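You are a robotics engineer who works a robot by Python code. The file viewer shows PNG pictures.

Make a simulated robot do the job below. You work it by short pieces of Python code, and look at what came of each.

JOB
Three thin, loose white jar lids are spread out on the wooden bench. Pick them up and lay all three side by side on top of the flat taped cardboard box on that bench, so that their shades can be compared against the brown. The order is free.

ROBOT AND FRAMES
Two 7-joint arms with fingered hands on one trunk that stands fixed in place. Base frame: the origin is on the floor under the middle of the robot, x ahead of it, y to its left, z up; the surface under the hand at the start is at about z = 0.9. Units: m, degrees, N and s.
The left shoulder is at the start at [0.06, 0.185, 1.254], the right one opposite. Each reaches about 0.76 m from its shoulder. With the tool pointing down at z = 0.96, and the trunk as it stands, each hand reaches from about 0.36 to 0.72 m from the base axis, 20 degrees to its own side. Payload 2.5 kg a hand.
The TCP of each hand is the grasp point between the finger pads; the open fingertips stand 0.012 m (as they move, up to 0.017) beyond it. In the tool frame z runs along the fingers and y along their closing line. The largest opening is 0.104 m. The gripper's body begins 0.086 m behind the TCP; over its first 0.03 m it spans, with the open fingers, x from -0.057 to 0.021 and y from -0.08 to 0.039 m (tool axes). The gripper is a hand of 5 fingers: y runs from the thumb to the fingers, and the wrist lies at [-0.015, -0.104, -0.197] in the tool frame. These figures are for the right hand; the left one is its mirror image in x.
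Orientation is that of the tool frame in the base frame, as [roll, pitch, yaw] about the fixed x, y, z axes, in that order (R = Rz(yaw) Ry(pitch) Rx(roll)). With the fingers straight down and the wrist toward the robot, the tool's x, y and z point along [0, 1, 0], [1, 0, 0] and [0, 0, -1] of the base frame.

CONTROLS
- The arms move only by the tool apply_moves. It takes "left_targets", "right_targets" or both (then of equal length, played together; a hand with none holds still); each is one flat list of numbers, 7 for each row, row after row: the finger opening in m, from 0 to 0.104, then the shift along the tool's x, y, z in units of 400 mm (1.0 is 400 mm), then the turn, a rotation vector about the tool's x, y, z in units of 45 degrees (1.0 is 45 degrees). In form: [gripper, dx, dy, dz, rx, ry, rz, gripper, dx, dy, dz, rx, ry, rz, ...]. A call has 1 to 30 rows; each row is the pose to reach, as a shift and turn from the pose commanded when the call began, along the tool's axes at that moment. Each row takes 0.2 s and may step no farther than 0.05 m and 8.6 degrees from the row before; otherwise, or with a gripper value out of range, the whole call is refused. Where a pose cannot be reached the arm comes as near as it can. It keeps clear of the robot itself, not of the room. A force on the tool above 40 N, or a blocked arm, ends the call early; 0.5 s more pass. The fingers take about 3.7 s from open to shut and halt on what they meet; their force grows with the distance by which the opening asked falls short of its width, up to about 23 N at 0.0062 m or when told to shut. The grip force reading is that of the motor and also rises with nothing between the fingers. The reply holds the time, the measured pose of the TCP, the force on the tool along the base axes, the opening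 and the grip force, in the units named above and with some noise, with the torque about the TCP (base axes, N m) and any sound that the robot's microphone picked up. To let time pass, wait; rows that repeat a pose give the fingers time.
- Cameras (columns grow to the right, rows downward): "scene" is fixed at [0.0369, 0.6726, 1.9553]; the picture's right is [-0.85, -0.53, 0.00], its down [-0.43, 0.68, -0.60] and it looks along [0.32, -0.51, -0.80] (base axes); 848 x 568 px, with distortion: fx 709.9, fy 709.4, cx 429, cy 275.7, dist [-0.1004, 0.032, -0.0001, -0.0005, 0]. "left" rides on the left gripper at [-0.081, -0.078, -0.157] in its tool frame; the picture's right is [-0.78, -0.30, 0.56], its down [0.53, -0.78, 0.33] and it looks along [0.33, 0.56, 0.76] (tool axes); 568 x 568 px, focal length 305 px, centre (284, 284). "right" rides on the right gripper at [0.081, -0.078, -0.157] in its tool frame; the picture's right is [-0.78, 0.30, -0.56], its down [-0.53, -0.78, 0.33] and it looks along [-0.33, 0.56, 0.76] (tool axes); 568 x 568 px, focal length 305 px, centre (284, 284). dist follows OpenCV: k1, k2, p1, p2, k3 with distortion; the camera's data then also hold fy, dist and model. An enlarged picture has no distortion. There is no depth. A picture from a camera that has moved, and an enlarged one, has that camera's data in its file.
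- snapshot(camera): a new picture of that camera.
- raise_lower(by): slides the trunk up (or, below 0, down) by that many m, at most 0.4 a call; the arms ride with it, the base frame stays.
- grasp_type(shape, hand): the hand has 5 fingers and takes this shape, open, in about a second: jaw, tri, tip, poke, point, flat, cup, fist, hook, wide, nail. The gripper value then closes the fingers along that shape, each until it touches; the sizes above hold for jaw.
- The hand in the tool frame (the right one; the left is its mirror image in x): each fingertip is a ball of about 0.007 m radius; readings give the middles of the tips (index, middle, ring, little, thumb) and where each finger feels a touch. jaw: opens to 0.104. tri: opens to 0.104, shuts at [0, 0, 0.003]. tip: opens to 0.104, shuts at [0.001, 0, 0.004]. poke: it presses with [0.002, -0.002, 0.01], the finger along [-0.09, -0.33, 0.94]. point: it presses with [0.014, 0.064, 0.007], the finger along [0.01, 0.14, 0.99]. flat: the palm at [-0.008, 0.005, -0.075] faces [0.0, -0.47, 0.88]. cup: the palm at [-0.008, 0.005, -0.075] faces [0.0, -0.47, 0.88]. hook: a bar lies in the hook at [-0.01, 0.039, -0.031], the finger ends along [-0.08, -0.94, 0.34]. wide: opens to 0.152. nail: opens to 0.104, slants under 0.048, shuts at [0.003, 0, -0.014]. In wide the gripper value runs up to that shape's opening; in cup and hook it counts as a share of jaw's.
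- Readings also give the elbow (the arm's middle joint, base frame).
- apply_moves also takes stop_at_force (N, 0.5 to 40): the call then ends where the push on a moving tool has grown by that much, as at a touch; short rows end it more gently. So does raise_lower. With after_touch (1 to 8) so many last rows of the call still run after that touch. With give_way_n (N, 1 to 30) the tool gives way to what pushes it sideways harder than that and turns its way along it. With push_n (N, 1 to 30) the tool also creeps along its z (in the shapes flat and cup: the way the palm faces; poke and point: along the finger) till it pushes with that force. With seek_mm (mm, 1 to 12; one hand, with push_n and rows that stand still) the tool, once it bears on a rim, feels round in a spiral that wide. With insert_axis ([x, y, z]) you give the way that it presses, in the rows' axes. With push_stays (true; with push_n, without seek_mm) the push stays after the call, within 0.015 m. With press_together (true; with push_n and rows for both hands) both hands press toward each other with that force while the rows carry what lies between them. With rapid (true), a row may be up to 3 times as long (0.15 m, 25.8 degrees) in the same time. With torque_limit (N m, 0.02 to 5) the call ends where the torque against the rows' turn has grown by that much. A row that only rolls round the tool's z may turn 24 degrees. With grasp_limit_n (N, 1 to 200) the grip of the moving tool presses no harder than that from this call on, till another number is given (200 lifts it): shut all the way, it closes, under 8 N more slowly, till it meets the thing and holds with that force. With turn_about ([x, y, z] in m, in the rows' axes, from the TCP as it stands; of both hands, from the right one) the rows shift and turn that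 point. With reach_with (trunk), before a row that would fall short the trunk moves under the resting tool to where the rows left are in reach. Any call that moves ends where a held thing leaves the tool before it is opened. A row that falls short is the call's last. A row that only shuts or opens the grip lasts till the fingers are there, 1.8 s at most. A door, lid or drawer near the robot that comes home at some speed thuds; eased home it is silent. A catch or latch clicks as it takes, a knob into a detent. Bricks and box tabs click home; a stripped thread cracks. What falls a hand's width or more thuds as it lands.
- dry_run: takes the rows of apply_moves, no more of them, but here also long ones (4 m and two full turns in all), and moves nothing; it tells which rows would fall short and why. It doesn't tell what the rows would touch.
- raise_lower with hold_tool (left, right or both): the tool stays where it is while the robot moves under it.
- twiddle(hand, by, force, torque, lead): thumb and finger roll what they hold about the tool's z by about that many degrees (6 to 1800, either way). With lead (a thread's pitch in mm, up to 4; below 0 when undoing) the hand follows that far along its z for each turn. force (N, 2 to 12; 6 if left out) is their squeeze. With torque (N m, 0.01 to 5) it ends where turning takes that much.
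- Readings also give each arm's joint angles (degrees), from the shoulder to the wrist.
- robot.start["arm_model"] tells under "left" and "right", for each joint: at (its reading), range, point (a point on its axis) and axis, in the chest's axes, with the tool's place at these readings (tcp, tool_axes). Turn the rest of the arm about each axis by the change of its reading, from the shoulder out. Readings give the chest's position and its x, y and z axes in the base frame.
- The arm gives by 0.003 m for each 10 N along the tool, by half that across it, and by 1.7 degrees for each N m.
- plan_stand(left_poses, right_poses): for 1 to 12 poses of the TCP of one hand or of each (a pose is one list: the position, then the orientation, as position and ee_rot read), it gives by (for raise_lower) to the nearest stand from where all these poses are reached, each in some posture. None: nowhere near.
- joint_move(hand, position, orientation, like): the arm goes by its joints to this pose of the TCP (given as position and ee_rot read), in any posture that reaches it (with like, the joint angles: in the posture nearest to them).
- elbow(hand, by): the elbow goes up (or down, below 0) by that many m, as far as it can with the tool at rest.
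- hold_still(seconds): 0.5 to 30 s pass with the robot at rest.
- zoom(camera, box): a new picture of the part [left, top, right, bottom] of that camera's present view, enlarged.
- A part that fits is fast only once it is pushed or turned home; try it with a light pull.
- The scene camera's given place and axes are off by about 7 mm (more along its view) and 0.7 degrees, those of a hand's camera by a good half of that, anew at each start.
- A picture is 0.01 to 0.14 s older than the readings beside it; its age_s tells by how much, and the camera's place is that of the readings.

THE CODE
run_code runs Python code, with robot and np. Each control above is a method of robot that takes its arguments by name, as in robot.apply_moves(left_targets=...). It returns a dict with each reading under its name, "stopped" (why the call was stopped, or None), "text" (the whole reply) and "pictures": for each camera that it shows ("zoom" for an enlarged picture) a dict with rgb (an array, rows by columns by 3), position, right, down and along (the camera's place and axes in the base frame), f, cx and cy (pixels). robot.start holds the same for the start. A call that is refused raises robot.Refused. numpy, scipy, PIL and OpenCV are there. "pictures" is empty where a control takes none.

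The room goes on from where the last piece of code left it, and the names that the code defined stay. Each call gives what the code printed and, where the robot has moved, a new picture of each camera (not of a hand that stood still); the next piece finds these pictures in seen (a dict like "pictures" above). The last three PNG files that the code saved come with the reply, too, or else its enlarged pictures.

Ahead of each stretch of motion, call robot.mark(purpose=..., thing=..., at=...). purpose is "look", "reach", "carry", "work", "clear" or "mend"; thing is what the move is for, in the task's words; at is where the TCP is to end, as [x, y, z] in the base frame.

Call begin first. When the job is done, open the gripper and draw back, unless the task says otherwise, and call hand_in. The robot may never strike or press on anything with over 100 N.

Request:
begin()

```text
The code runs in /workdir/runs/start0.
time_s: 0.0
left_position: [0.45, 0.3049, 1.2133]
left_ee_rot: [179.9, 0.0, 90.0]
left_contact_force: [-0.6, 0.4, -0.2]
left_moment: [-0.01, -0.04, 0.03]
left_gripper_width: 0.1035
left_gripper_force: 0.0
left_shape: jaw
left_fingertips: [[-0.0051, 0.0581, 0.0029], [0.0108, 0.0582, 0.0036], [0.0273, 0.0598, 0.0], [0.043, 0.0561, -0.0192], [-0.0007, -0.0592, 0.0015]]
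left_joint angles: [63.8, 54.9, -15.9, 105.7, 62.4, -111.3, 23.7]
left_elbow: [0.2135, 0.4029, 1.1996]
right_position: [0.5264, -0.072, 1.1602]
right_ee_rot: [-180.0, 0.0, 90.1]
right_contact_force: [-0.3, 1.0, 1.0]
right_moment: [0.0, 0.04, 0.0]
right_gripper_width: 0.1037
right_gripper_force: 0.1
right_shape: jaw
right_fingertips: [[0.0066, 0.0572, 0.0025], [-0.0105, 0.0595, 0.0039], [-0.028, 0.0591, 0.0001], [-0.0424, 0.0575, -0.019], [0.0002, -0.059, 0.0014]]
right_joint angles: [79.3, 23.6, -53.0, 94.7, 47.2, -102.9, 51.3]
right_elbow: [0.3119, -0.2788, 1.2184]
trunk travel left (down, up): [-0.649, 0.291]
chest position: [-0.0005, 0.0001, 1.2543]
chest axes: [[1.0, 0.0004, 0.0], [-0.0004, 1.0, 0.0], [0.0, 0.0, 1.0]]
at 0 s; pictures: scene, right, left
```

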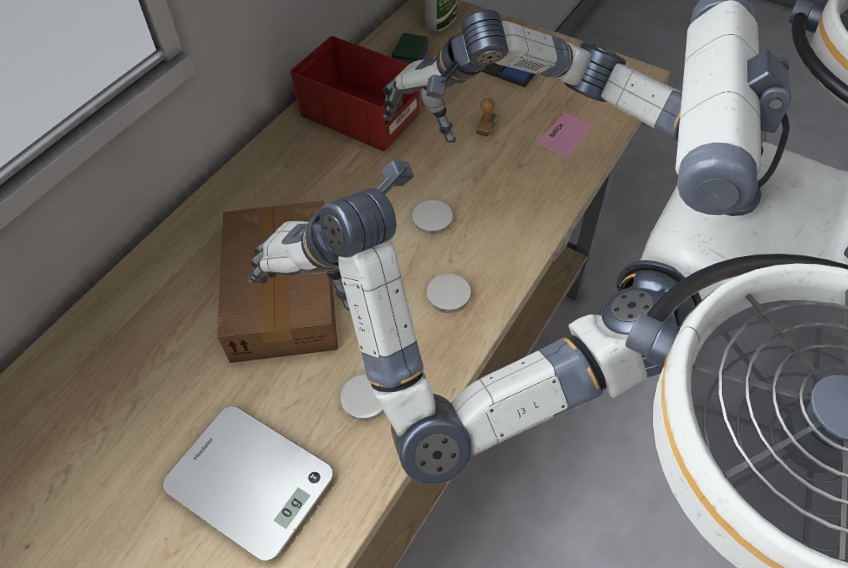

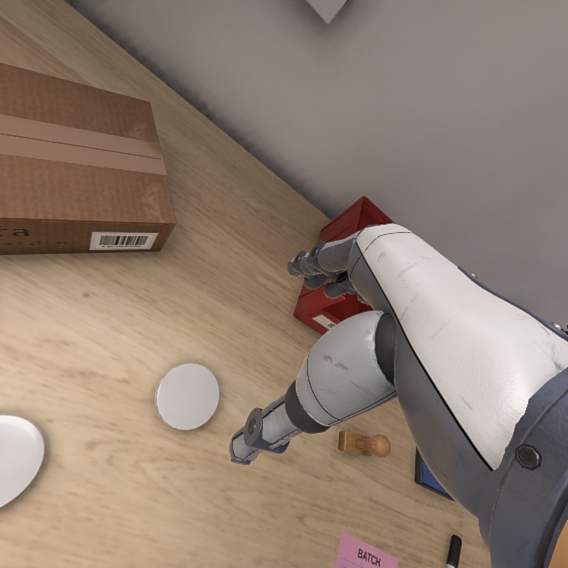

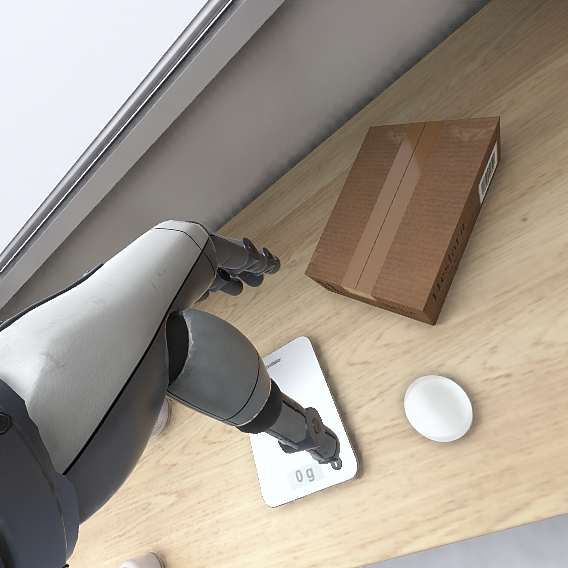

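```python
from PIL import Image
import cv2
print(robot.start.keys())
for k,p in robot.start['pictures'].items():
    print(k,{a:b for a,b in p.items() if a!='rgb'})
print(robot.start['arm_model'])
z1=robot.zoom(camera='scene',box=[390,180,510,330])
z2=robot.zoom(camera='scene',box=[200,180,420,440])
z3=robot.zoom(camera='left',box=[385,355,495,465])
for z in (z1,z2,z3):
    print({a:(b if a!='rgb' else b.shape) for a,b in z['pictures']['zoom'].items()})
```

```text
dict_keys(['stopped', 'text', 'time_s', 'left_position', 'left_ee_rot', 'left_contact_force', 'left_moment', 'left_gripper_width', 'left_gripper_force', 'left_shape', 'left_fingertips', 'left_joint angles', 'left_elbow', 'right_position', 'right_ee_rot', 'right_contact_force', 'right_moment', 'right_gripper_width', 'right_gripper_force', 'right_shape', 'right_fingertips', 'right_joint angles', 'right_elbow', 'trunk travel left (down, up)', 'chest position', 'chest axes', 'pictures', 'arm_model'])
scene {'position': array([0.0369, 0.6726, 1.9553]), 'right': array([-0.8479, -0.5302,  0.    ]), 'down': array([-0.4258,  0.6808, -0.5959]), 'along': array([ 0.316 , -0.5053, -0.803 ]), 'f': 709.9, 'cx': 429.0, 'cy': 275.7, 'fy': 709.4, 'dist': array([-1.004e-01,  3.200e-02, -1.000e-04, -5.000e-04,  0.000e+00]), 'model': 'radial', 'age_s': 0.042}
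right {'position': array([0.4474, 0.0087, 1.3184]), 'right': array([ 0.2981, -0.776 ,  0.5558]), 'down': array([-0.776 , -0.5362, -0.3323]), 'along': array([ 0.5559, -0.3321, -0.762 ]), 'f': 304.7, 'cx': 284.0, 'cy': 284.0, 'age_s': 0.015}
left {'position': array([0.3725, 0.2251, 1.3683]), 'right': array([-0.294 , -0.7767, -0.557 ]), 'down': array([-0.778 ,  0.533 , -0.3326]), 'along': array([ 0.5552,  0.3357, -0.761 ]), 'f': 304.7, 'cx': 284.0, 'cy': 284.0, 'age_s': 0.045}
{'left': {'at': [63.79, 54.87, -15.91, 105.74, 62.43, -111.35, 23.68], 'range': [[-66.0, 170.0], [-23.0, 147.0], [-147.0, 147.0], [2.0, 144.0], [-164.0, 164.0], [-115.0, 115.0], [-172.0, 172.0]], 'point': [[0.06, 0.1262, 0.0], [0.06, 0.185, 0.0], [0.1018, 0.2512, -0.0206], [0.2119, 0.4027, -0.0533], [0.2637, 0.3865, 0.0128], [0.3455, 0.3204, 0.155], [0.3786, 0.3204, 0.111]], 'axis': [[0.0, -1.0, 0.0], [0.4417, 0.0, 0.8972], [-0.5163, -0.8178, 0.2542], [0.5846, -0.5534, -0.5933], [-0.4624, 0.3737, -0.8041], [-0.3204, -0.916, -0.2415], [-0.6017, -0.0001, 0.7987]], 'slides': [False, False, False, False, False, False, False], 'tcp': [0.4499, 0.3054, -0.0423], 'tool_axes': [[-0.0005, 1.0, -0.0003], [1.0, 0.0005, -0.0001], [-0.0001, -0.0003, -1.0]]}, 'right': {'at': [79.25, 23.58, -52.98, 94.66, 47.23, -102.86, 51.35], 'range': [[-66.0, 170.0], [-23.0, 147.0], [-147.0, 147.0], [2.0, 144.0], [-164.0, 164.0], [-115.0, 115.0], [-172.0, 172.0]], 'point': [[0.06, -0.1262, 0.0], [0.06, -0.185, 0.0], [0.1329, -0.2174, -0.0138], [0.3116, -0.2784, -0.0355], [0.3595, -0.2218, 0.0072], [0.4217, -0.0871, 0.1034], [0.4548, -0.0871, 0.0595]], 'axis': [[0.0, -1.0, 0.0], [-0.1865, 0.0, -0.9825], [0.9004, -0.4001, -0.1709], [-0.0878, -0.5518, 0.8293], [0.3516, 0.7618, 0.5441], [0.6246, -0.6238, 0.4698], [0.6016, 0.0007, -0.7988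]], 'slides': [False, False, False, False, False, False, False], 'tcp': [0.5261, -0.072, -0.0939], 'tool_axes': [[-0.0012, 1.0, 0.0], [1.0, 0.0012, -0.0003], [-0.0003, 0.0, -1.0]]}}
{'position': array([0.0369, 0.6726, 1.9553]), 'right': array([-0.8479, -0.5302,  0.    ]), 'down': array([-0.4258,  0.6808, -0.5959]), 'along': array([ 0.316 , -0.5053, -0.803 ]), 'f': 2697.0, 'cx': 343.8, 'cy': 364.9, 'age_s': 0.042, 'rgb': (572, 848, 3)}
{'position': array([0.0369, 0.6726, 1.9553]), 'right': array([-0.8479, -0.5302,  0.    ]), 'down': array([-0.4258,  0.6808, -0.5959]), 'along': array([ 0.316 , -0.5053, -0.803 ]), 'f': 1538.0, 'cx': 685.4, 'cy': 209.9, 'age_s': 0.042, 'rgb': (572, 848, 3)}
{'position': array([0.3725, 0.2251, 1.3683]), 'right': array([-0.294 , -0.7767, -0.557 ]), 'down': array([-0.778 ,  0.533 , -0.3326]), 'along': array([ 0.5552,  0.3357, -0.761 ]), 'f': 1573.3, 'cx': -521.5, 'cy': -366.6, 'age_s': 0.045, 'rgb': (568, 568, 3)}
at 0 s; pictures: 002_zoom.png, 003_zoom.png, 004_zoom.png
```

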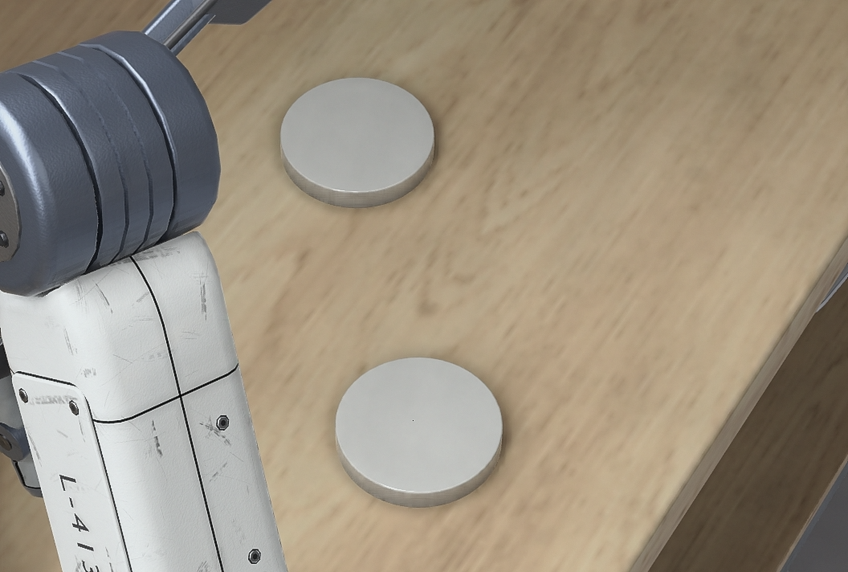

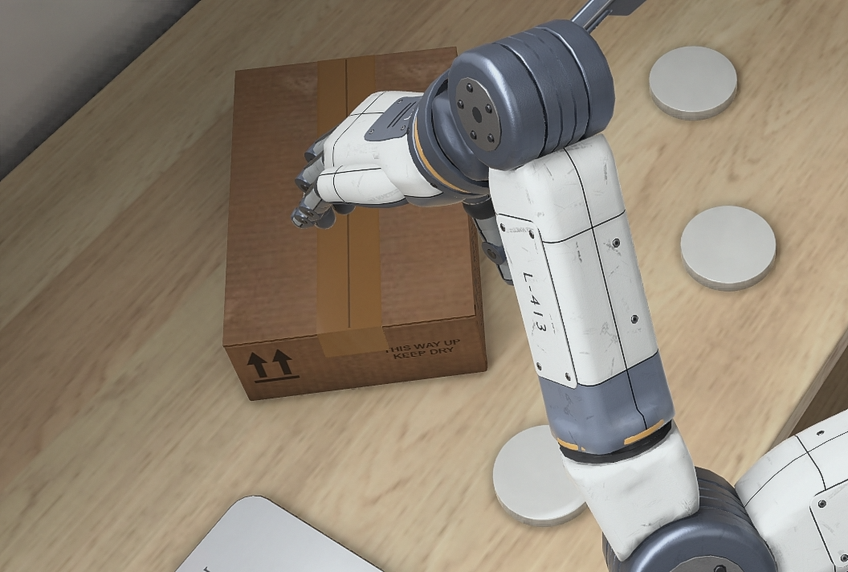

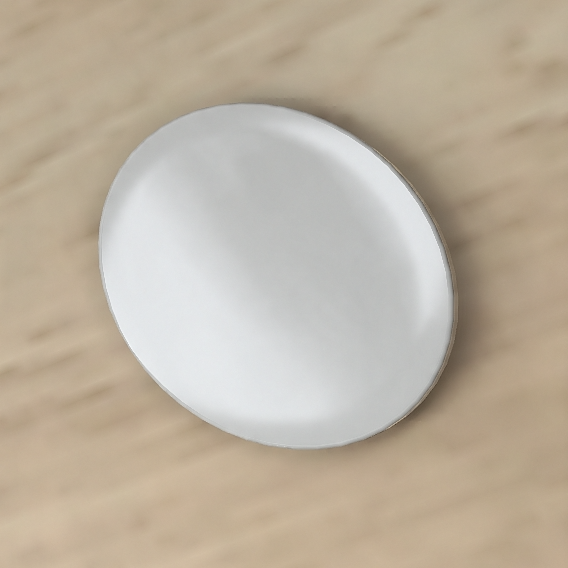

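```python
Z={}
Z['s1']=z1['pictures']['zoom'];Z['s2']=z2['pictures']['zoom'];Z['l1']=z3['pictures']['zoom']
Z['r1']=robot.zoom(camera='right',box=[130,340,250,460])['pictures']['zoom']
Z['r2']=robot.zoom(camera='right',box=[0,50,220,270])['pictures']['zoom']
Z['l2']=robot.zoom(camera='left',box=[285,100,525,340])['pictures']['zoom']
S0=robot.start['pictures']
def ray(p,u,v):
    if 'dist' in p and p['dist'] is not None:
        K=np.array([[p['f'],0,p['cx']],[0,p.get('fy',p['f']),p['cy']],[0,0,1]])
        x,y=cv2.undistortPoints(np.array([[[u,v]]],float),K,np.array(p['dist'])).ravel()
    else:
        x,y=(u-p['cx'])/p['f'],(v-p['cy'])/p['f']
    d=x*np.array(p['right'])+y*np.array(p['down'])+np.array(p['along'])
    return np.array(p['position']),d/np.linalg.norm(d)
def onz(p,u,v,z):
    o,d=ray(p,u,v);return o+d*(z-o[2])/d[2]
def tri(*obs):
    A=np.zeros((3,3));b=np.zeros(3);rs=[ray(*o) for o in obs]
    for o,d in rs:
        M=np.eye(3)-np.outer(d,d);A+=M;b+=M@o
    X=np.linalg.solve(A,b)
    return X,[round(float(np.linalg.norm(np.cross(X-o,d))),4) for o,d in rs]
def proj(p,X):
    X=np.atleast_2d(X)-np.array(p['position'])
    c=np.stack([X@np.array(p['right']),X@np.array(p['down']),X@np.array(p['along'])],1)
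    K=np.array([[p['f'],0,p['cx']],[0,p.get('fy',p['f']),p['cy']],[0,0,1]])
    d=np.array(p['dist']) if 'dist' in p else np.zeros(5)
    return cv2.projectPoints(c,np.zeros(3),np.zeros(3),K,d)[0].reshape(-1,2)
np.set_printoptions(precision=4,suppress=True)
```

```text
at 0 s; pictures: 005_zoom.png, 006_zoom.png, 007_zoom.png
```

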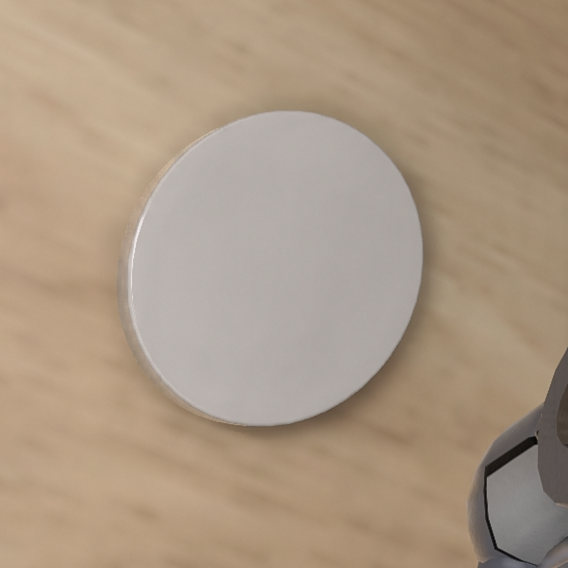

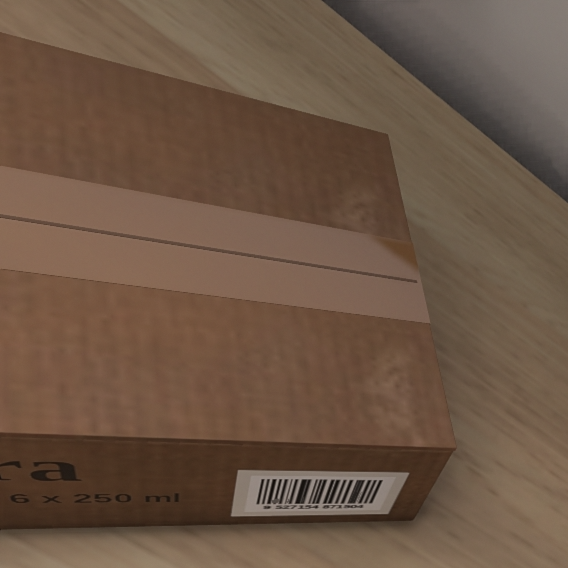

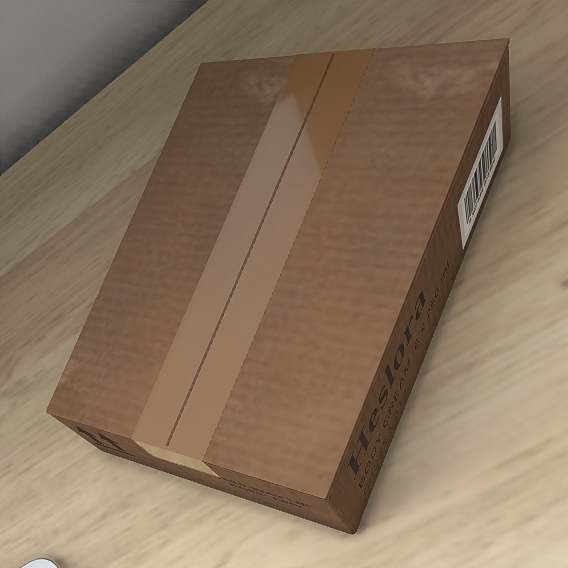

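```python
print('far-right top',tri((Z['s2'],236,71),(Z['l2'],201,63),(Z['r2'],388,134)))
print('near-right top',tri((Z['s2'],456,47),(Z['l2'],509,38),(Z['r2'],455,448)))
print('far-left top',tri((Z['s2'],223,346),(Z['l2'],47,411)))
print('near-left top',tri((Z['s2'],474,315),(Z['l2'],327,499)))
print('near-left bot',tri((Z['s2'],487,370),(Z['l2'],354,534)))
print('near-right bot',tri((Z['r2'],414,520),(Z['l2'],511,138)))
print('lidA',tri((Z['s1'],357.5,134.5),(Z['r1'],278,268)))
print('lidC',tri((Z['s2'],543,472),(Z['l1'],277,276)))
for z in (0.90,0.91,0.92):
    print(z,'A',onz(Z['s1'],357.5,134.5,z),onz(Z['r1'],278,268,z),'B',onz(Z['s1'],419,425,z),'C',onz(Z['s2'],543,472,z),onz(Z['l1'],277,276,z))
    print(np.linalg.norm(onz(Z['s1'],281,136,z)-onz(Z['s1'],434,134,z)),np.linalg.norm(onz(Z['s1'],336,425,z)-onz(Z['s1'],502,425,z)))
```

```text
far-right top (array([0.8117, 0.1436, 0.9907]), [0.0011, 0.0025, 0.0025])
near-right top (array([0.6696, 0.0271, 0.9938]), [0.0018, 0.0025, 0.0021])
far-left top (array([0.6382, 0.3509, 0.993 ]), [0.0014, 0.0014])
near-left top (array([0.4963, 0.2346, 0.9974]), [0.0013, 0.0013])
near-left bot (array([0.4962, 0.2345, 0.9186]), [0.0026, 0.0026])
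near-right bot (array([0.674 , 0.0264, 0.9046]), [0.0013, 0.0013])
lidA (array([ 0.5107, -0.0965,  0.9331]), [0.0008, 0.0008])
lidC (array([0.4051, 0.2848, 0.9231]), [0.0008, 0.0008])
0.9 A [ 0.5253 -0.1218  0.9   ] [ 0.5169 -0.105   0.9   ] B [0.4026 0.0198 0.9   ] C [0.4125 0.2757 0.9   ] [0.4075 0.2883 0.9   ]
0.07960655951740982 0.0795746097007274
0.91 A [ 0.5207 -0.1143  0.91  ] [ 0.5152 -0.1023  0.91  ] B [0.3991 0.026  0.91  ] C [0.4089 0.2795 0.91  ] [0.4068 0.287  0.91  ]
0.07885220947934098 0.07882056241843116
0.92 A [ 0.516  -0.1067  0.92  ] [ 0.5136 -0.0996  0.92  ] B [0.3957 0.0322 0.92  ] C [0.4054 0.2832 0.92  ] [0.406  0.2856 0.92  ]
0.07809785944127205 0.07806651513613484
at 0 s; pictures: none, as the robot has not moved
```

```python
from scipy.spatial.transform import Rotation as Rot, Slerp
from scipy.optimize import least_squares
from scipy import ndimage as ndi
def edge_pts(p,c,a,b,ang,w=6,n=48):
    # refine ellipse edge: white(low saturation, bright) to other
    im=p['rgb'].astype(float); f=ndi.gaussian_filter(im[...,2],0.8)
    out=[]
    ca,sa=np.cos(np.radians(ang)),np.sin(np.radians(ang))
    for t in np.linspace(0,2*np.pi,n,endpoint=False):
        e=np.array([a*np.cos(t),b*np.sin(t)]);e=np.array([ca*e[0]-sa*e[1],sa*e[0]+ca*e[1]])
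        d=e/np.linalg.norm(e);s=np.arange(-w,w,0.25)
        P=np.array(c)+e+s[:,None]*d
        v=ndi.map_coordinates(f,[P[:,1],P[:,0]],order=1);g=np.gradient(v)
        out.append(P[np.argmin(g)])
    return np.array(out)
def lid_edge(p,seed,thr=0.13,w=5):
    im=cv2.GaussianBlur(p['rgb'],(0,0),1.0).astype(float)
    sat=(im[...,0]-im[...,2])/(im[...,0]+1)
    m=(sat<thr)&(im[...,2]>0.78*im[int(seed[1]),int(seed[0]),2])
    m=ndi.binary_opening(m,iterations=2)
    lab,_=ndi.label(m);m=ndi.binary_fill_holes(lab==lab[int(seed[1]),int(seed[0])])
    cs,_=cv2.findContours(m.astype(np.uint8),cv2.RETR_EXTERNAL,cv2.CHAIN_APPROX_NONE)
    (cx,cy),(A,B),ang=cv2.fitEllipse(max(cs,key=len))
    return edge_pts(p,(cx,cy),A/2,B/2,ang,w=w)
E={}
E['A_s']=(Z['s1'],lid_edge(Z['s1'],(357,134)));E['B_s']=(Z['s1'],lid_edge(Z['s1'],(419,430)))
E['A_r']=(Z['r1'],lid_edge(Z['r1'],(278,268)));E['C_l']=(Z['l1'],lid_edge(Z['l1'],(277,200)))
ims=[]
for k,(p,e) in E.items():
    im=p['rgb'].copy()
    for u,v in e: cv2.circle(im,(int(round(u)),int(round(v))),1,(255,0,0),-1)
    ims.append(im[:568,:568])
Image.fromarray(np.vstack([np.hstack(ims[:2]),np.hstack(ims[2:])])).save('e.png')
bc=np.array([0.654,0.189]);ul=np.array([0.64,-0.768]);us=np.array([0.768,0.64])
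for off in (0.02,0.03,0.04):
  for yaw in (75,90,105):
    P=bc-off*us+0.082*ul
    r=robot.plan_stand(left_poses=[[P[0],P[1],1.005,180,0,yaw]])
    print(off,yaw,P,r['text'])
```

```text
0.02 75 [0.6911 0.1132] by: None
0.02 90 [0.6911 0.1132] by: None
0.02 105 [0.6911 0.1132] by: None
0.03 75 [0.6834 0.1068] by: None
0.03 90 [0.6834 0.1068] by: None
0.03 105 [0.6834 0.1068] by: None
0.04 75 [0.6758 0.1004] by: None
0.04 90 [0.6758 0.1004] by: None
0.04 105 [0.6758 0.1004] by: None
at 0 s; pictures: scene, e.png
```

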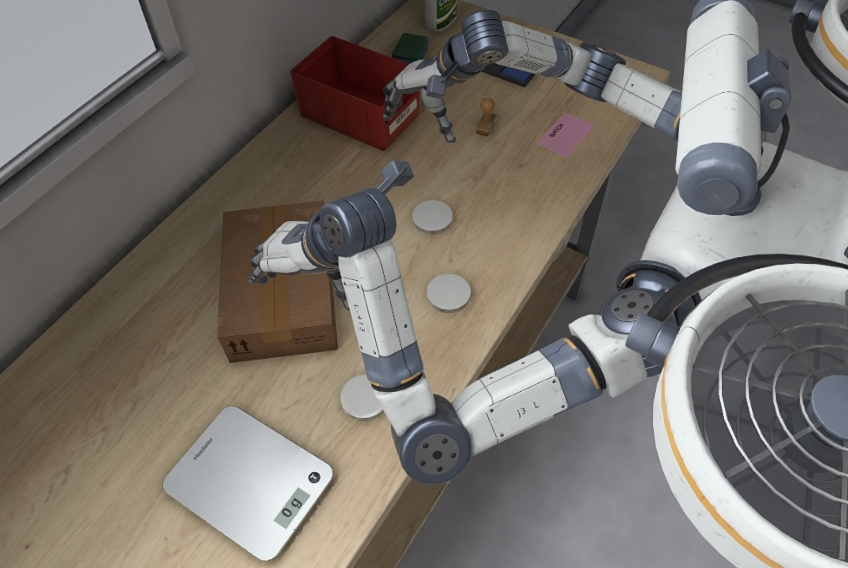

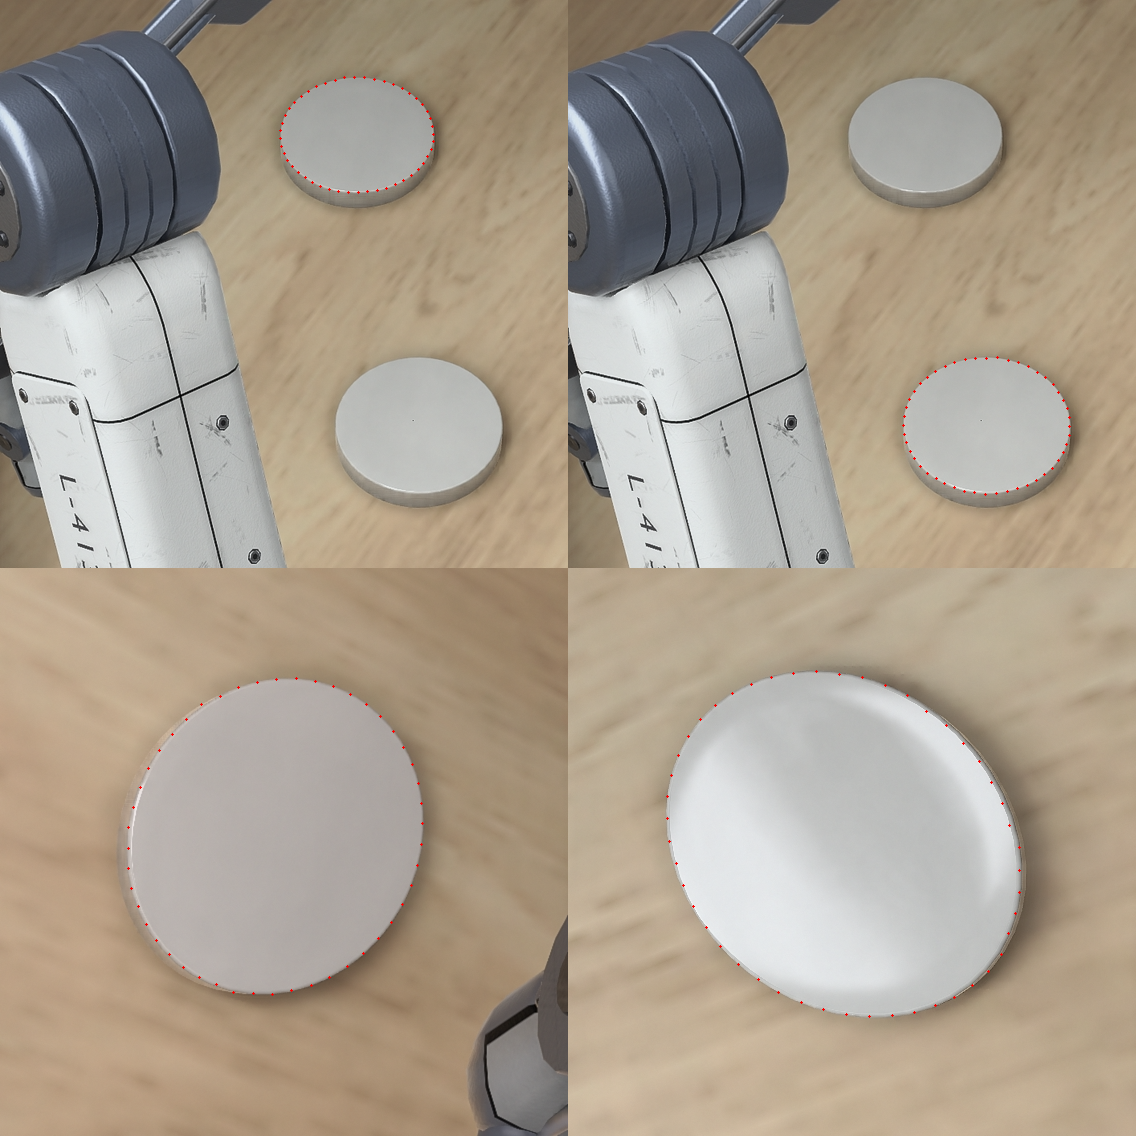

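```python
def Rof(e): return Rot.from_euler('xyz',e,degrees=True)
def camR(p): return np.stack([p['right'],p['down'],p['along']],1)
def corr(p,c):
    R=camR(p);R2=R@Rot.from_rotvec(c[3:6]).as_matrix()
    q=dict(p);q['position']=np.array(p['position'])+R@c[:3];q['right'],q['down'],q['along']=R2.T
    return q
# observations
BOX=[('scene',Z['s2'],(1,1,1),(236,71)),('left',Z['l2'],(1,1,1),(201,63)),('right',Z['r2'],(1,1,1),(388,134)),
('scene',Z['s2'],(1,-1,1),(456,47)),('left',Z['l2'],(1,-1,1),(509,38)),('right',Z['r2'],(1,-1,1),(455,448)),
('scene',Z['s2'],(-1,1,1),(223,346)),('left',Z['l2'],(-1,1,1),(47,411)),
('scene',Z['s2'],(-1,-1,1),(474,315)),('left',Z['l2'],(-1,-1,1),(327,499)),
('scene',Z['s2'],(-1,-1,0),(487,370)),('left',Z['l2'],(-1,-1,0),(354,534)),
('right',Z['r2'],(1,-1,0),(414,520)),('scene',Z['s2'],(-1,1,0),(250,400))]
LID=[('scene',0,*E['A_s']),('scene',1,*E['B_s']),('right',0,*E['A_r']),('left',2,*E['C_l'])]
e=edge_pts(Z['s2'],(543,472),50,46,0,w=5);e=e[e[:,0]<545]
LID.append(('scene',2,Z['s2'],e))
CI={'scene':0,'left':6,'right':12}
def res(x):
    r=[]
    for k,s in (('scene',1),('left',.6),('right',.6)):
        c=x[CI[k]:CI[k]+6];r+=list(c[:3]/(np.array([.005,.005,.008])*s))+list(c[3:]/(np.radians(.5)*s))
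    bx,by,th,L,W,zt,z0,zl=x[18:26]
    u=np.array([np.cos(th),np.sin(th)]);v=np.array([-u[1],u[0]])
    for k,p,(a,b,t),uv in BOX:
        X=np.r_[np.array([bx,by])+a*L/2*u+b*W/2*v,zt if t else z0]
        r+=list((proj(corr(p,x[CI[k]:CI[k]+6]),X)[0]-uv)/1.5)
    for k,i,p,e in LID:
        q=corr(p,x[CI[k]:CI[k]+6])
        P=np.array([onz(q,a,b,zl)[:2] for a,b in e[::2]])
        r+=list((np.linalg.norm(P-x[26+3*i:28+3*i],axis=1)-x[28+3*i])/0.001)
    r.append((zl-z0-0.0125)/0.001)
    for f in EXTRA: r+=list(f(x))
    return np.array(r)
EXTRA=[]
x0=np.r_[np.zeros(18),0.654,0.189,np.radians(-50),.27,.184,.99,.91,.923,.512,-.1,.038,.396,.033,.038,.406,.285,.038]
def fit():
    global X0
    s=least_squares(res,x0,x_scale=0.01);X0=s.x
    sd=np.sqrt(np.diag(np.linalg.inv(s.jac.T@s.jac)))
    print('cost',s.cost);print('cams',s.x[:18].reshape(3,6));print('box',s.x[18:26],sd[18:26]);print('lids',s.x[26:].reshape(3,3),sd[26:].reshape(3,3))
fit()
CMD={h:(np.array(robot.start[h+'_position']),Rof(robot.start[h+'_ee_rot'])) for h in ('left','right')}
def row(h,g,p,R):
    p0,R0=CMD[h]
    return [float(g)]+list(map(float,R0.inv().apply(np.array(p)-p0)/0.4))+list(map(float,(R0.inv()*R).as_rotvec(degrees=True)/45))
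for P in ([.66,.11],[.67,.10],[.68,.105],[.69,.11]):
    for yaw in (80,90):
        r=robot.dry_run(left_targets=row('left',.1,[*P,1.005],Rof([180,0,yaw])))
        print(P,yaw,r['text'])
```

```text
cost 5.098837251770294
cams [[ 0.0003  0.0013  0.0008 -0.0029 -0.0033  0.0055]
 [ 0.0005  0.0002  0.0005 -0.0034  0.0012  0.0003]
 [ 0.0006 -0.0006 -0.001   0.0012  0.      0.002 ]]
box [ 0.6577  0.1902 -0.8758  0.2714  0.1842  0.9869  0.9057  0.9181] [0.004  0.0026 0.0039 0.0026 0.0018 0.005  0.0057 0.0056]
lids [[ 0.5167 -0.1002  0.039 ]
 [ 0.397   0.0383  0.039 ]
 [ 0.4068  0.2875  0.0388]] [[0.0033 0.0036 0.0004]
 [0.0028 0.0029 0.0004]
 [0.0028 0.0026 0.0004]]
[0.66, 0.11] 80 every row is in reach
left fingertips at the last pose, as now bent (base frame): [[0.716, 0.095, 1.0], [0.72, 0.111, 0.999], [0.723, 0.128, 1.003], [0.723, 0.143, 1.022], [0.601, 0.121, 1.002]]
[0.66, 0.11] 90 every row is in reach
left fingertips at the last pose, as now bent (base frame): [[0.718, 0.105, 1.0], [0.719, 0.122, 0.999], [0.72, 0.139, 1.003], [0.717, 0.154, 1.022], [0.601, 0.111, 1.002]]
[0.67, 0.1] 80 every row is in reach
left fingertips at the last pose, as now bent (base frame): [[0.726, 0.085, 1.0], [0.73, 0.101, 0.999], [0.733, 0.118, 1.003], [0.733, 0.133, 1.022], [0.611, 0.111, 1.002]]
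[0.67, 0.1] 90 every row is in reach
left fingertips at the last pose, as now bent (base frame): [[0.728, 0.095, 1.0], [0.729, 0.112, 0.999], [0.73, 0.129, 1.003], [0.727, 0.144, 1.022], [0.611, 0.101, 1.002]]
[0.68, 0.105] 80 every row is in reach
left fingertips at the last pose, as now bent (base frame): [[0.736, 0.09, 1.0], [0.74, 0.106, 0.999], [0.743, 0.123, 1.003], [0.743, 0.138, 1.022], [0.621, 0.116, 1.002]]
[0.68, 0.105] 90 every row is in reach
left fingertips at the last pose, as now bent (base frame): [[0.738, 0.1, 1.0], [0.739, 0.117, 0.999], [0.74, 0.134, 1.003], [0.737, 0.149, 1.022], [0.621, 0.106, 1.002]]
[0.69, 0.11] 80 left hand would fall short: row 1 (row 1: the arm is stretched; short by 0.003 m and 0.0 degrees; the last pose is in reach with the trunk moved by -0.05 m; with reach_with the robot looks for a place from which the rows are in reach)
left fingertips at the last pose, as now bent (base frame): [[0.746, 0.095, 1.0], [0.75, 0.111, 0.999], [0.753, 0.128, 1.003], [0.753, 0.143, 1.022], [0.631, 0.121, 1.002]]
[0.69, 0.11] 90 every row is in reach
left fingertips at the last pose, as now bent (base frame): [[0.748, 0.105, 1.0], [0.749, 0.122, 0.999], [0.75, 0.139, 1.003], [0.747, 0.154, 1.022], [0.631, 0.111, 1.002]]
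at 0 s; pictures: scene
```

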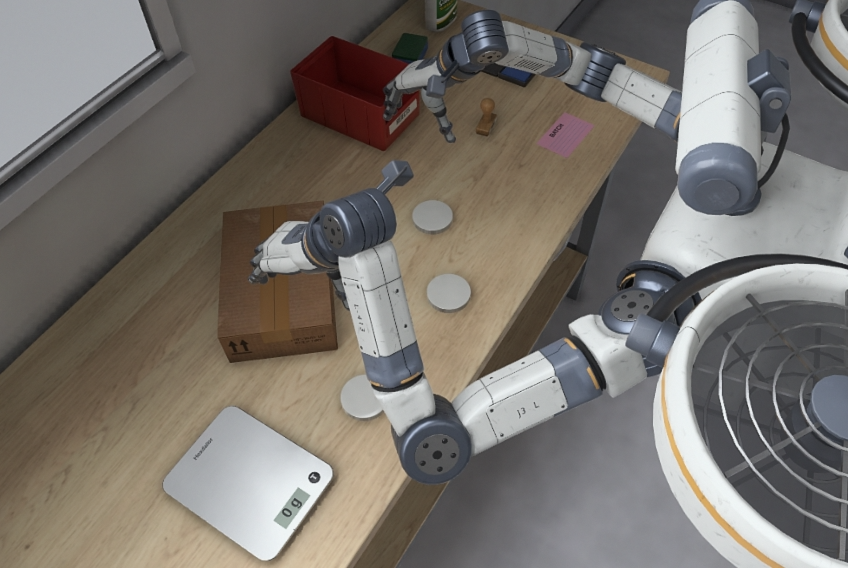

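```python
GR={'left':0.104,'right':0.104}
def path(h,pts,R=None,g=None,step=0.04,blend=0.03):
    p0,R0=CMD[h];R=R0 if R is None else R;g0=GR[h];g=g0 if g is None else g
    W=[np.array(p0)]+[np.array(p,float) for p in pts];D=[W[0]]
    for i in range(1,len(W)-1):
        a,b,c=W[i-1:i+2];la,lc=np.linalg.norm(b-a),np.linalg.norm(c-b)
        s=b+(a-b)/la*min(blend,la/2);e=b+(c-b)/lc*min(blend,lc/2)
        D+=[(1-t)**2*s+2*t*(1-t)*b+t*t*e for t in np.linspace(0,1,12)]
    D=np.array(D+[W[-1]]);S=np.r_[0,np.cumsum(np.linalg.norm(np.diff(D,axis=0),axis=1))]
    ang=np.degrees((R0.inv()*R).magnitude())
    for n in range(1,31):
        w=np.minimum(1,np.minimum(np.arange(1,n+1),np.arange(n,0,-1))/2.5);w/=w.sum()
        if w.max()*S[-1]<=step and w.max()*ang<=8: break
    f=np.clip(np.cumsum(w),0,1);sl=Slerp([0,1],Rot.concatenate([R0,R]));rows=[]
    for t in f:
        p=[np.interp(t*S[-1],S,D[:,k]) for k in range(3)]
        rows+=row(h,g,p,sl(t))
    return rows,(W[-1],R),g
def show(r,h='left'):
    print('t',r['time_s'],'stopped:',r['stopped'])
    for k in r:
        if k.startswith(h) or 'sound' in k or k=='chest position': print('  ',k,r[k])
def go(h,pts,R=None,g=None,step=0.04,blend=0.03,**kw):
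    rows,end,g=path(h,pts,R,g,step,blend)
    r=robot.apply_moves(**{h+'_targets':rows},**kw);GR[h]=g
    CMD[h]=end if not r['stopped'] else (np.array(r[h+'_position']),end[1])
    show(r,h);return r
DOWN=Rof([180,0,90])
C=X0[32:34]
robot.mark(purpose='reach',thing='white jar lid (left one)',at=[float(C[0]),float(C[1]),0.92])
r=robot.grasp_type(shape='tri',hand='left');show(r)
r=go('left',[[C[0],C[1],0.965]],DOWN,g=0.098)
print(r['text'])
```

```text
t 0.9 stopped: None
   left_position [0.4501, 0.3046, 1.2133]
   left_ee_rot [179.9, 0.0, 90.0]
   left_contact_force [-0.7, -0.2, 0.2]
   left_moment [-0.06, 0.06, -0.01]
   left_gripper_width 0.1018
   left_gripper_force 0.2
   left_shape tri
   left_fingertips [[-0.0087, 0.0583, 0.0026], [0.0097, 0.0595, 0.0033], [0.0242, -0.0075, -0.0496], [0.037, -0.008, -0.0565], [-0.0007, -0.0592, 0.0015]]
   left_joint angles [63.8, 54.9, -15.9, 105.8, 62.4, -111.4, 23.7]
   left_elbow [0.2135, 0.4029, 1.1996]
   chest position [-0.0005, 0.0001, 1.2543]
t 3.0 stopped: None
   left_position [0.4054, 0.2879, 0.9639]
   left_ee_rot [179.9, 0.1, 90.0]
   left_contact_force [0.4, 0.0, 0.0]
   left_moment [0.0, 0.01, 0.0]
   left_gripper_width 0.0961
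   left_gripper_force 0.1
   left_shape tri
   left_fingertips [[-0.0086, 0.0569, 0.0037], [0.0084, 0.0561, 0.0044], [0.0253, -0.008, -0.0542], [0.036, -0.0084, -0.0607], [-0.0002, -0.0573, 0.002]]
   left_joint angles [0.2, 71.8, -12.4, 124.0, 44.4, -61.3, 42.1]
   left_elbow [0.0795, 0.4395, 1.1633]
   left joints allow a turn about the tool's z of [200.0, -60.0]
   chest position [-0.0005, 0.0001, 1.2546]
time_s: 3.0
left_position: [0.4054, 0.2879, 0.9639]
left_ee_rot: [179.9, 0.1, 90.0]
left_contact_force: [0.4, 0.0, 0.0]
left_moment: [0.0, 0.01, 0.0]
left_gripper_width: 0.0961
left_gripper_force: 0.1
left_shape: tri
left_fingertips: [[-0.0086, 0.0569, 0.0037], [0.0084, 0.0561, 0.0044], [0.0253, -0.008, -0.0542], [0.036, -0.0084, -0.0607], [-0.0002, -0.0573, 0.002]]
left_joint angles: [0.2, 71.8, -12.4, 124.0, 44.4, -61.3, 42.1]
left_elbow: [0.0795, 0.4395, 1.1633]
right_position: [0.5264, -0.072, 1.1603]
right_ee_rot: [-180.0, 0.0, 90.1]
right_contact_force: [0.0, -0.1, 0.2]
right_moment: [0.01, 0.0, -0.02]
right_gripper_width: 0.1037
right_gripper_force: 0.1
right_shape: jaw
right_fingertips: [[0.0066, 0.0572, 0.0025], [-0.0105, 0.0595, 0.0039], [-0.028, 0.0591, 0.0001], [-0.0424, 0.0575, -0.019], [0.0002, -0.059, 0.0014]]
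right_joint angles: [79.2, 23.6, -53.0, 94.7, 47.2, -102.8, 51.4]
right_elbow: [0.3119, -0.2788, 1.2184]
left joints allow a turn about the tool's z of: [200.0, -60.0]
trunk travel left (down, up): [-0.649, 0.291]
chest position: [-0.0005, 0.0001, 1.2546]
chest axes: [[1.0, 0.0, 0.0], [0.0, 1.0, 0.0], [0.0, 0.0, 1.0]]
at 3 s; pictures: scene, left
```

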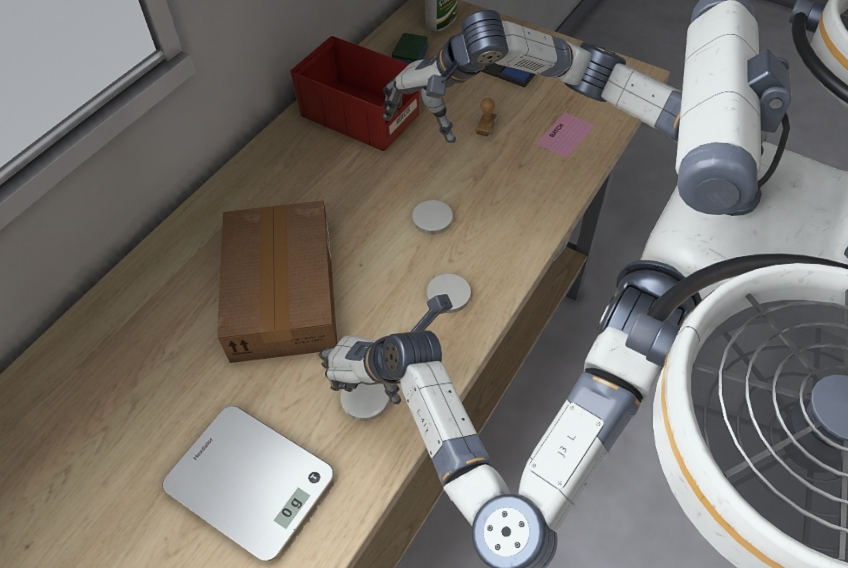

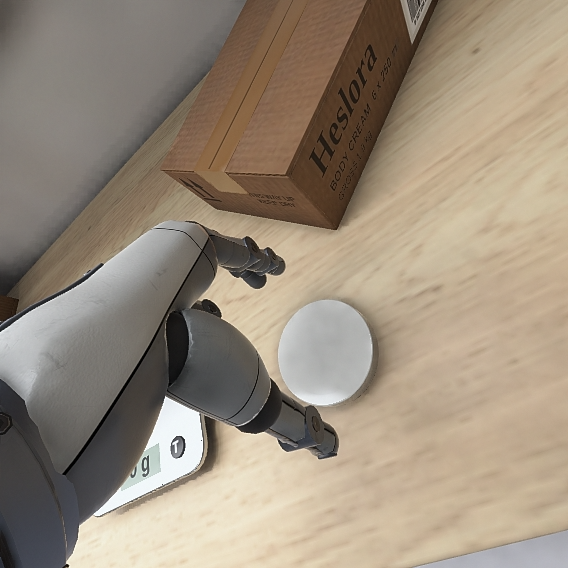

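```python
Z['l3']=robot.zoom(camera='left',box=[220,235,420,465])['pictures']['zoom']
Z['l4']=robot.zoom(camera='left',box=[150,80,350,280])['pictures']['zoom']
Z['s3']=robot.zoom(camera='scene',box=[200,190,420,430])['pictures']['zoom']
print(Z['l3']['position'],Z['l4']['position'],seen['left']['position'])
```

```text
[0.3282 0.2069 1.1206] [0.3282 0.2069 1.1206] [0.3282 0.2069 1.1206]
at 3 s; pictures: 030_zoom.png, 031_zoom.png, 032_zoom.png
```

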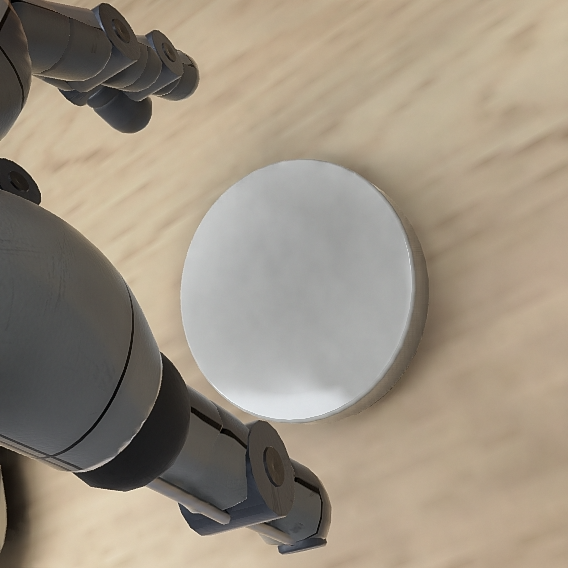

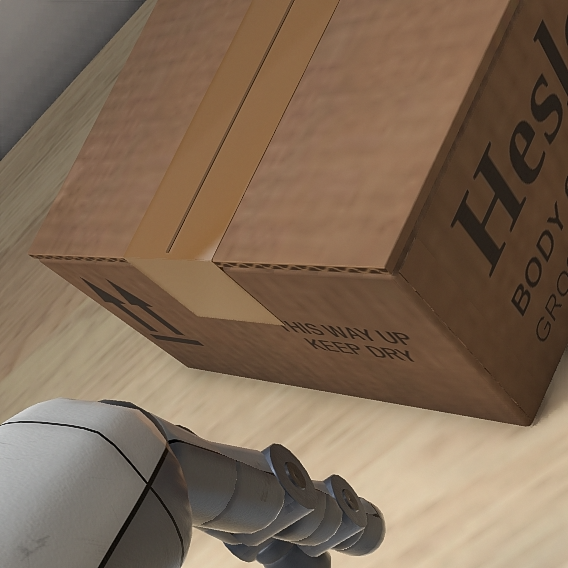

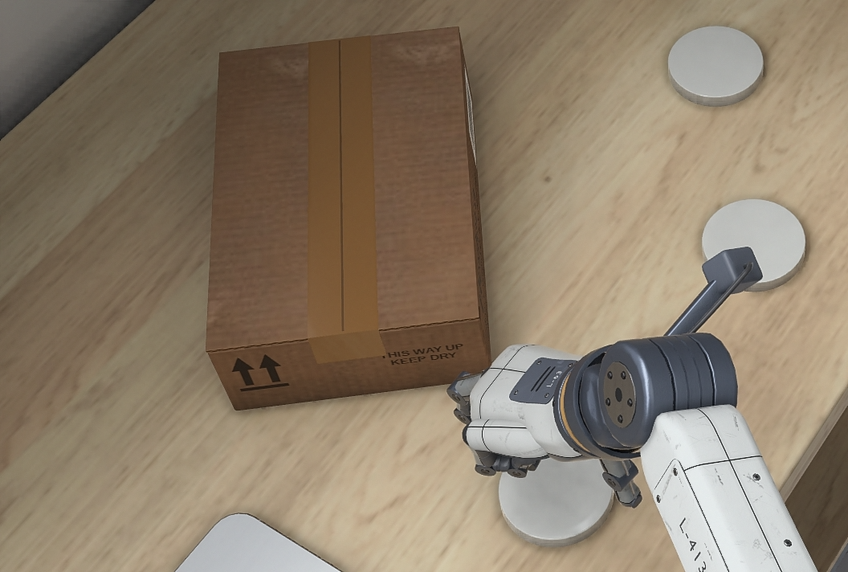

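```python
eC=np.array([(300,160),(250,174),(210,210),(188,255),(181,300),(192,355),(225,400),(287,422),(345,406),(385,372),(408,320),(413,275),(402,222),(365,180)],float)
LID.append(('left',2,Z['l3'],np.repeat(eC,2,0)))
BOX+=[('left',Z['l4'],(-1,1,1),(29,255)),('left',Z['l4'],(-1,-1,1),(393,269)),('left',Z['l4'],(-1,-1,0),(532,426)),('left',Z['l4'],(-1,1,0),(188,367))]
tips=np.array(r['left_position'])+Rof(r['left_ee_rot']).apply(np.array(r['left_fingertips']))
print(proj(Z['l3'],tips),proj(Z['s3'],tips))
fit()
print(proj(corr(Z['l3'],X0[6:12]),tips),proj(corr(Z['s3'],X0[:6]),tips))
im=Z['l3']['rgb'].copy();q=corr(Z['l3'],X0[6:12])
for t in tips[[0,1,4]]:
    u,v=proj(q,t)[0];cv2.circle(im,(int(u),int(v)),int(0.007*q['f']/((t-q['position'])@q['along'])),(255,0,0),1)
for z in X0[24:26]:
    for a in np.linspace(0,6.28,40):
        u,v=proj(q,[X0[32]+X0[34]*np.cos(a),X0[33]+X0[34]*np.sin(a),z])[0];cv2.circle(im,(int(u),int(v)),1,(0,0,255),-1)
Image.fromarray(im).save('e.png')
```

```text
[[170.8217  79.5169]
 [129.6552 113.5874]
 [-34.3431 305.5383]
 [-95.8786 326.919 ]
 [286.6804 502.4182]] [[483.1845 415.6975]
 [469.1719 435.5756]
 [524.209  458.8438]
 [513.7441 467.2838]
 [615.8836 505.5106]]
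cost 8.585780668642641
cams [[ 0.0009  0.0022 -0.0049 -0.0027 -0.0038  0.0043]
 [ 0.0001  0.0007  0.0015 -0.0025  0.0031 -0.002 ]
 [ 0.0017 -0.0004  0.0013  0.0013  0.0014  0.0014]]
box [ 0.6609  0.1896 -0.874   0.2741  0.1859  0.9826  0.9009  0.9134] [0.0028 0.0025 0.0036 0.001  0.0008 0.003  0.0031 0.0031]
lids [[ 0.519  -0.1035  0.0393]
 [ 0.3981  0.0361  0.0394]
 [ 0.4076  0.2876  0.0391]] [[0.0028 0.0026 0.0002]
 [0.0026 0.0024 0.0002]
 [0.0026 0.0023 0.0002]]
[[ 168.1471   74.7863]
 [ 126.6256  109.0869]
 [ -39.8675  301.5047]
 [-102.1917  323.0072]
 [ 283.9643  500.3693]] [[490.1756 407.733 ]
 [476.3327 427.5226]
 [531.1221 450.1387]
 [520.7519 458.5185]
 [622.5217 496.3879]]
at 3 s; pictures: e.png
```

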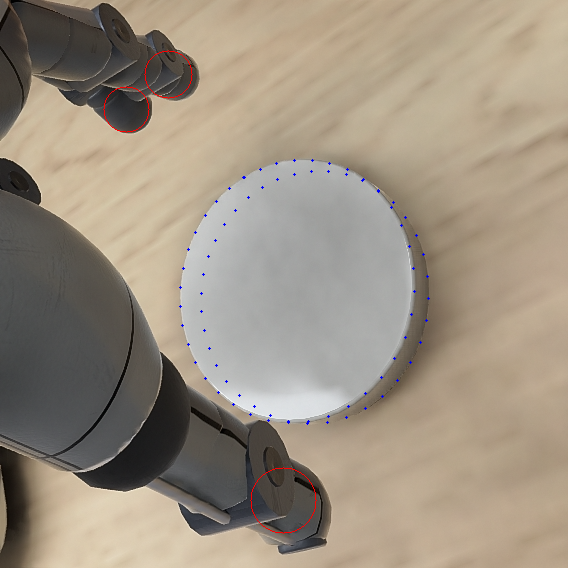

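```python
def ORI(yaw): return Rot.from_euler('z',yaw,degrees=True)*Rot.from_euler('y',-1.5,degrees=True)*DOWN
C=np.array([0.4078,0.2882])
r=go('left',[[C[0],C[1],0.926]],ORI(0),g=0.094)
r=go('left',[[C[0],C[1],0.907]],step=0.003,stop_at_force=2.5)
zz=robot.zoom(camera='left',box=[190,245,390,475])
```

```text
t 3.6 stopped: None
   left_position [0.405, 0.2878, 0.9245]
   left_ee_rot [178.9, 0.1, 90.0]
   left_contact_force [-0.6, 0.0, 0.6]
   left_moment [0.01, 0.02, -0.03]
   left_gripper_width 0.0923
   left_gripper_force 0.1
   left_shape tri
   left_fingertips [[-0.0097, 0.0539, 0.0038], [0.0092, 0.0552, 0.0038], [0.025, -0.007, -0.0541], [0.0363, -0.0078, -0.0619], [0.0004, -0.0542, 0.0021]]
   left_joint angles [-3.6, 67.7, -14.9, 120.6, 36.9, -55.8, 42.1]
   left_elbow [0.0708, 0.4347, 1.1473]
   left joints allow a turn about the tool's z of [200.0, -70.0]
   chest position [-0.0004, -0.0, 1.2546]
t 5.6 stopped: stopped in row 8 (left hand): the force on the tool changed by as much as was asked; the commanded pose now lies on the row's line, as far along as the tool got
   left_position [0.4074, 0.288, 0.9109]
   left_ee_rot [178.9, 0.0, 90.0]
   left_contact_force [0.1, -0.4, 1.2]
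   left_moment [-0.03, 0.04, -0.04]
   left_gripper_width 0.0945
   left_gripper_force 0.1
   left_shape tri
   left_fingertips [[-0.0097, 0.0539, 0.0038], [0.0092, 0.0538, 0.0032], [0.025, -0.007, -0.0541], [0.0363, -0.0085, -0.0609], [-0.0005, -0.0546, 0.003]]
   left_touch [None, None, None, None, [0.0005, -0.0547, 0.01]]
   left_joint angles [-3.4, 65.5, -16.4, 118.5, 34.9, -54.6, 41.3]
   left_elbow [0.0714, 0.4299, 1.1405]
   left joints allow a turn about the tool's z of [200.0, -110.0]
   chest position [-0.0006, -0.0, 1.2546]
at 6 s; pictures: scene, left, 035_zoom.png
```

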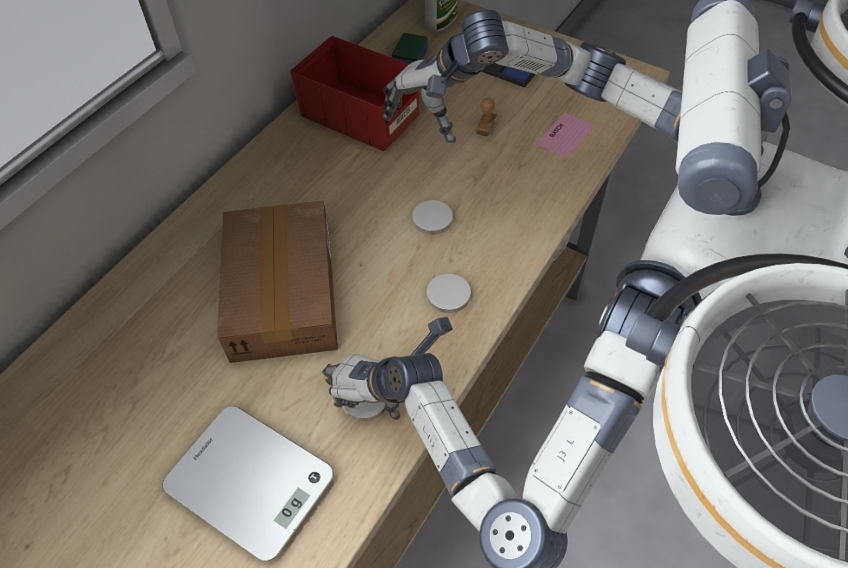

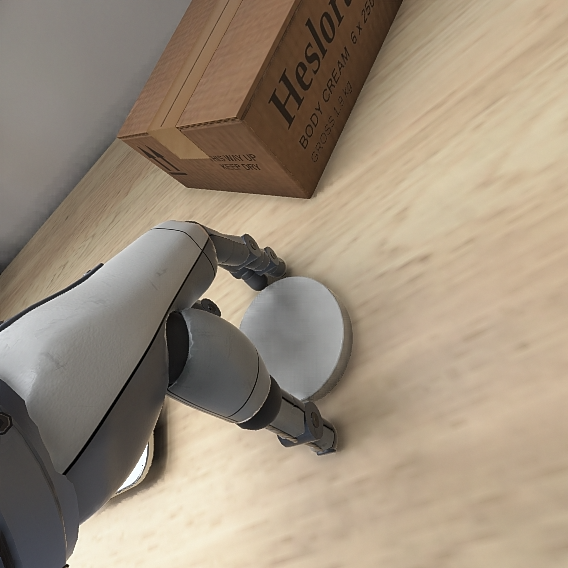

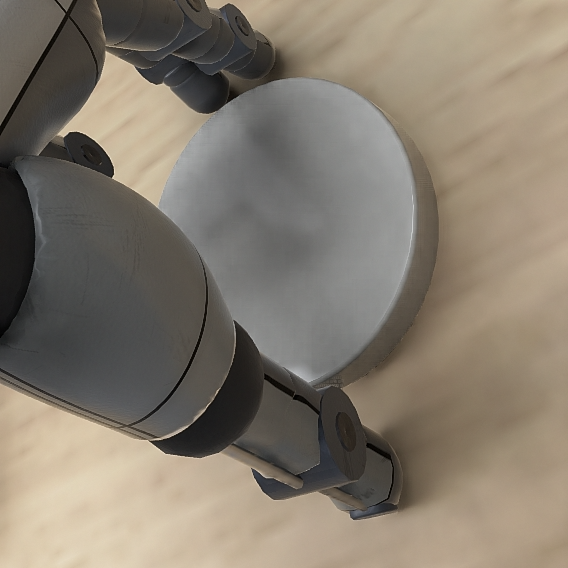

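```python
def grip(h,g,p=None,n=3,**kw):
    p0,R=CMD[h];p=p0 if p is None else np.array(p)
    r=robot.apply_moves(**{h+'_targets':row(h,g,p,R)*n},**kw);GR[h]=g
    CMD[h]=(p,R) if not r['stopped'] else (np.array(r[h+'_position']),R)
    show(r,h);return r
CMD['left']=(np.array([C[0],C[1],0.9109]),ORI(0))
r=grip('left',0.064,[C[0],C[1],0.9124],n=2,grasp_limit_n=8)
zz=robot.zoom(camera='left',box=[190,245,390,475])
```

```text
t 6.4 stopped: None
   left_position [0.4067, 0.2891, 0.9122]
   left_ee_rot [178.9, 0.0, 90.1]
   left_contact_force [-0.4, 0.4, 0.3]
   left_moment [0.0, -0.03, 0.01]
   left_gripper_width 0.0768
   left_gripper_force 8.1
   left_shape tri
   left_fingertips [[-0.0086, 0.0425, 0.0039], [0.0094, 0.0433, 0.0044], [0.025, -0.007, -0.0541], [0.0362, -0.0091, -0.0617], [0.0001, -0.0459, 0.0037]]
   left_touch [[-0.008, 0.0374, 0.0046], [0.0087, 0.038, 0.0043], None, None, [0.0011, -0.0399, 0.0009]]
   left_joint angles [-3.6, 65.8, -16.2, 118.9, 34.9, -54.8, 41.6]
   left_elbow [0.0733, 0.4294, 1.1365]
   left joints allow a turn about the tool's z of [200.0, -70.0]
   chest position [-0.0005, 0.0001, 1.2546]
at 6 s; pictures: scene, left, 038_zoom.png
```

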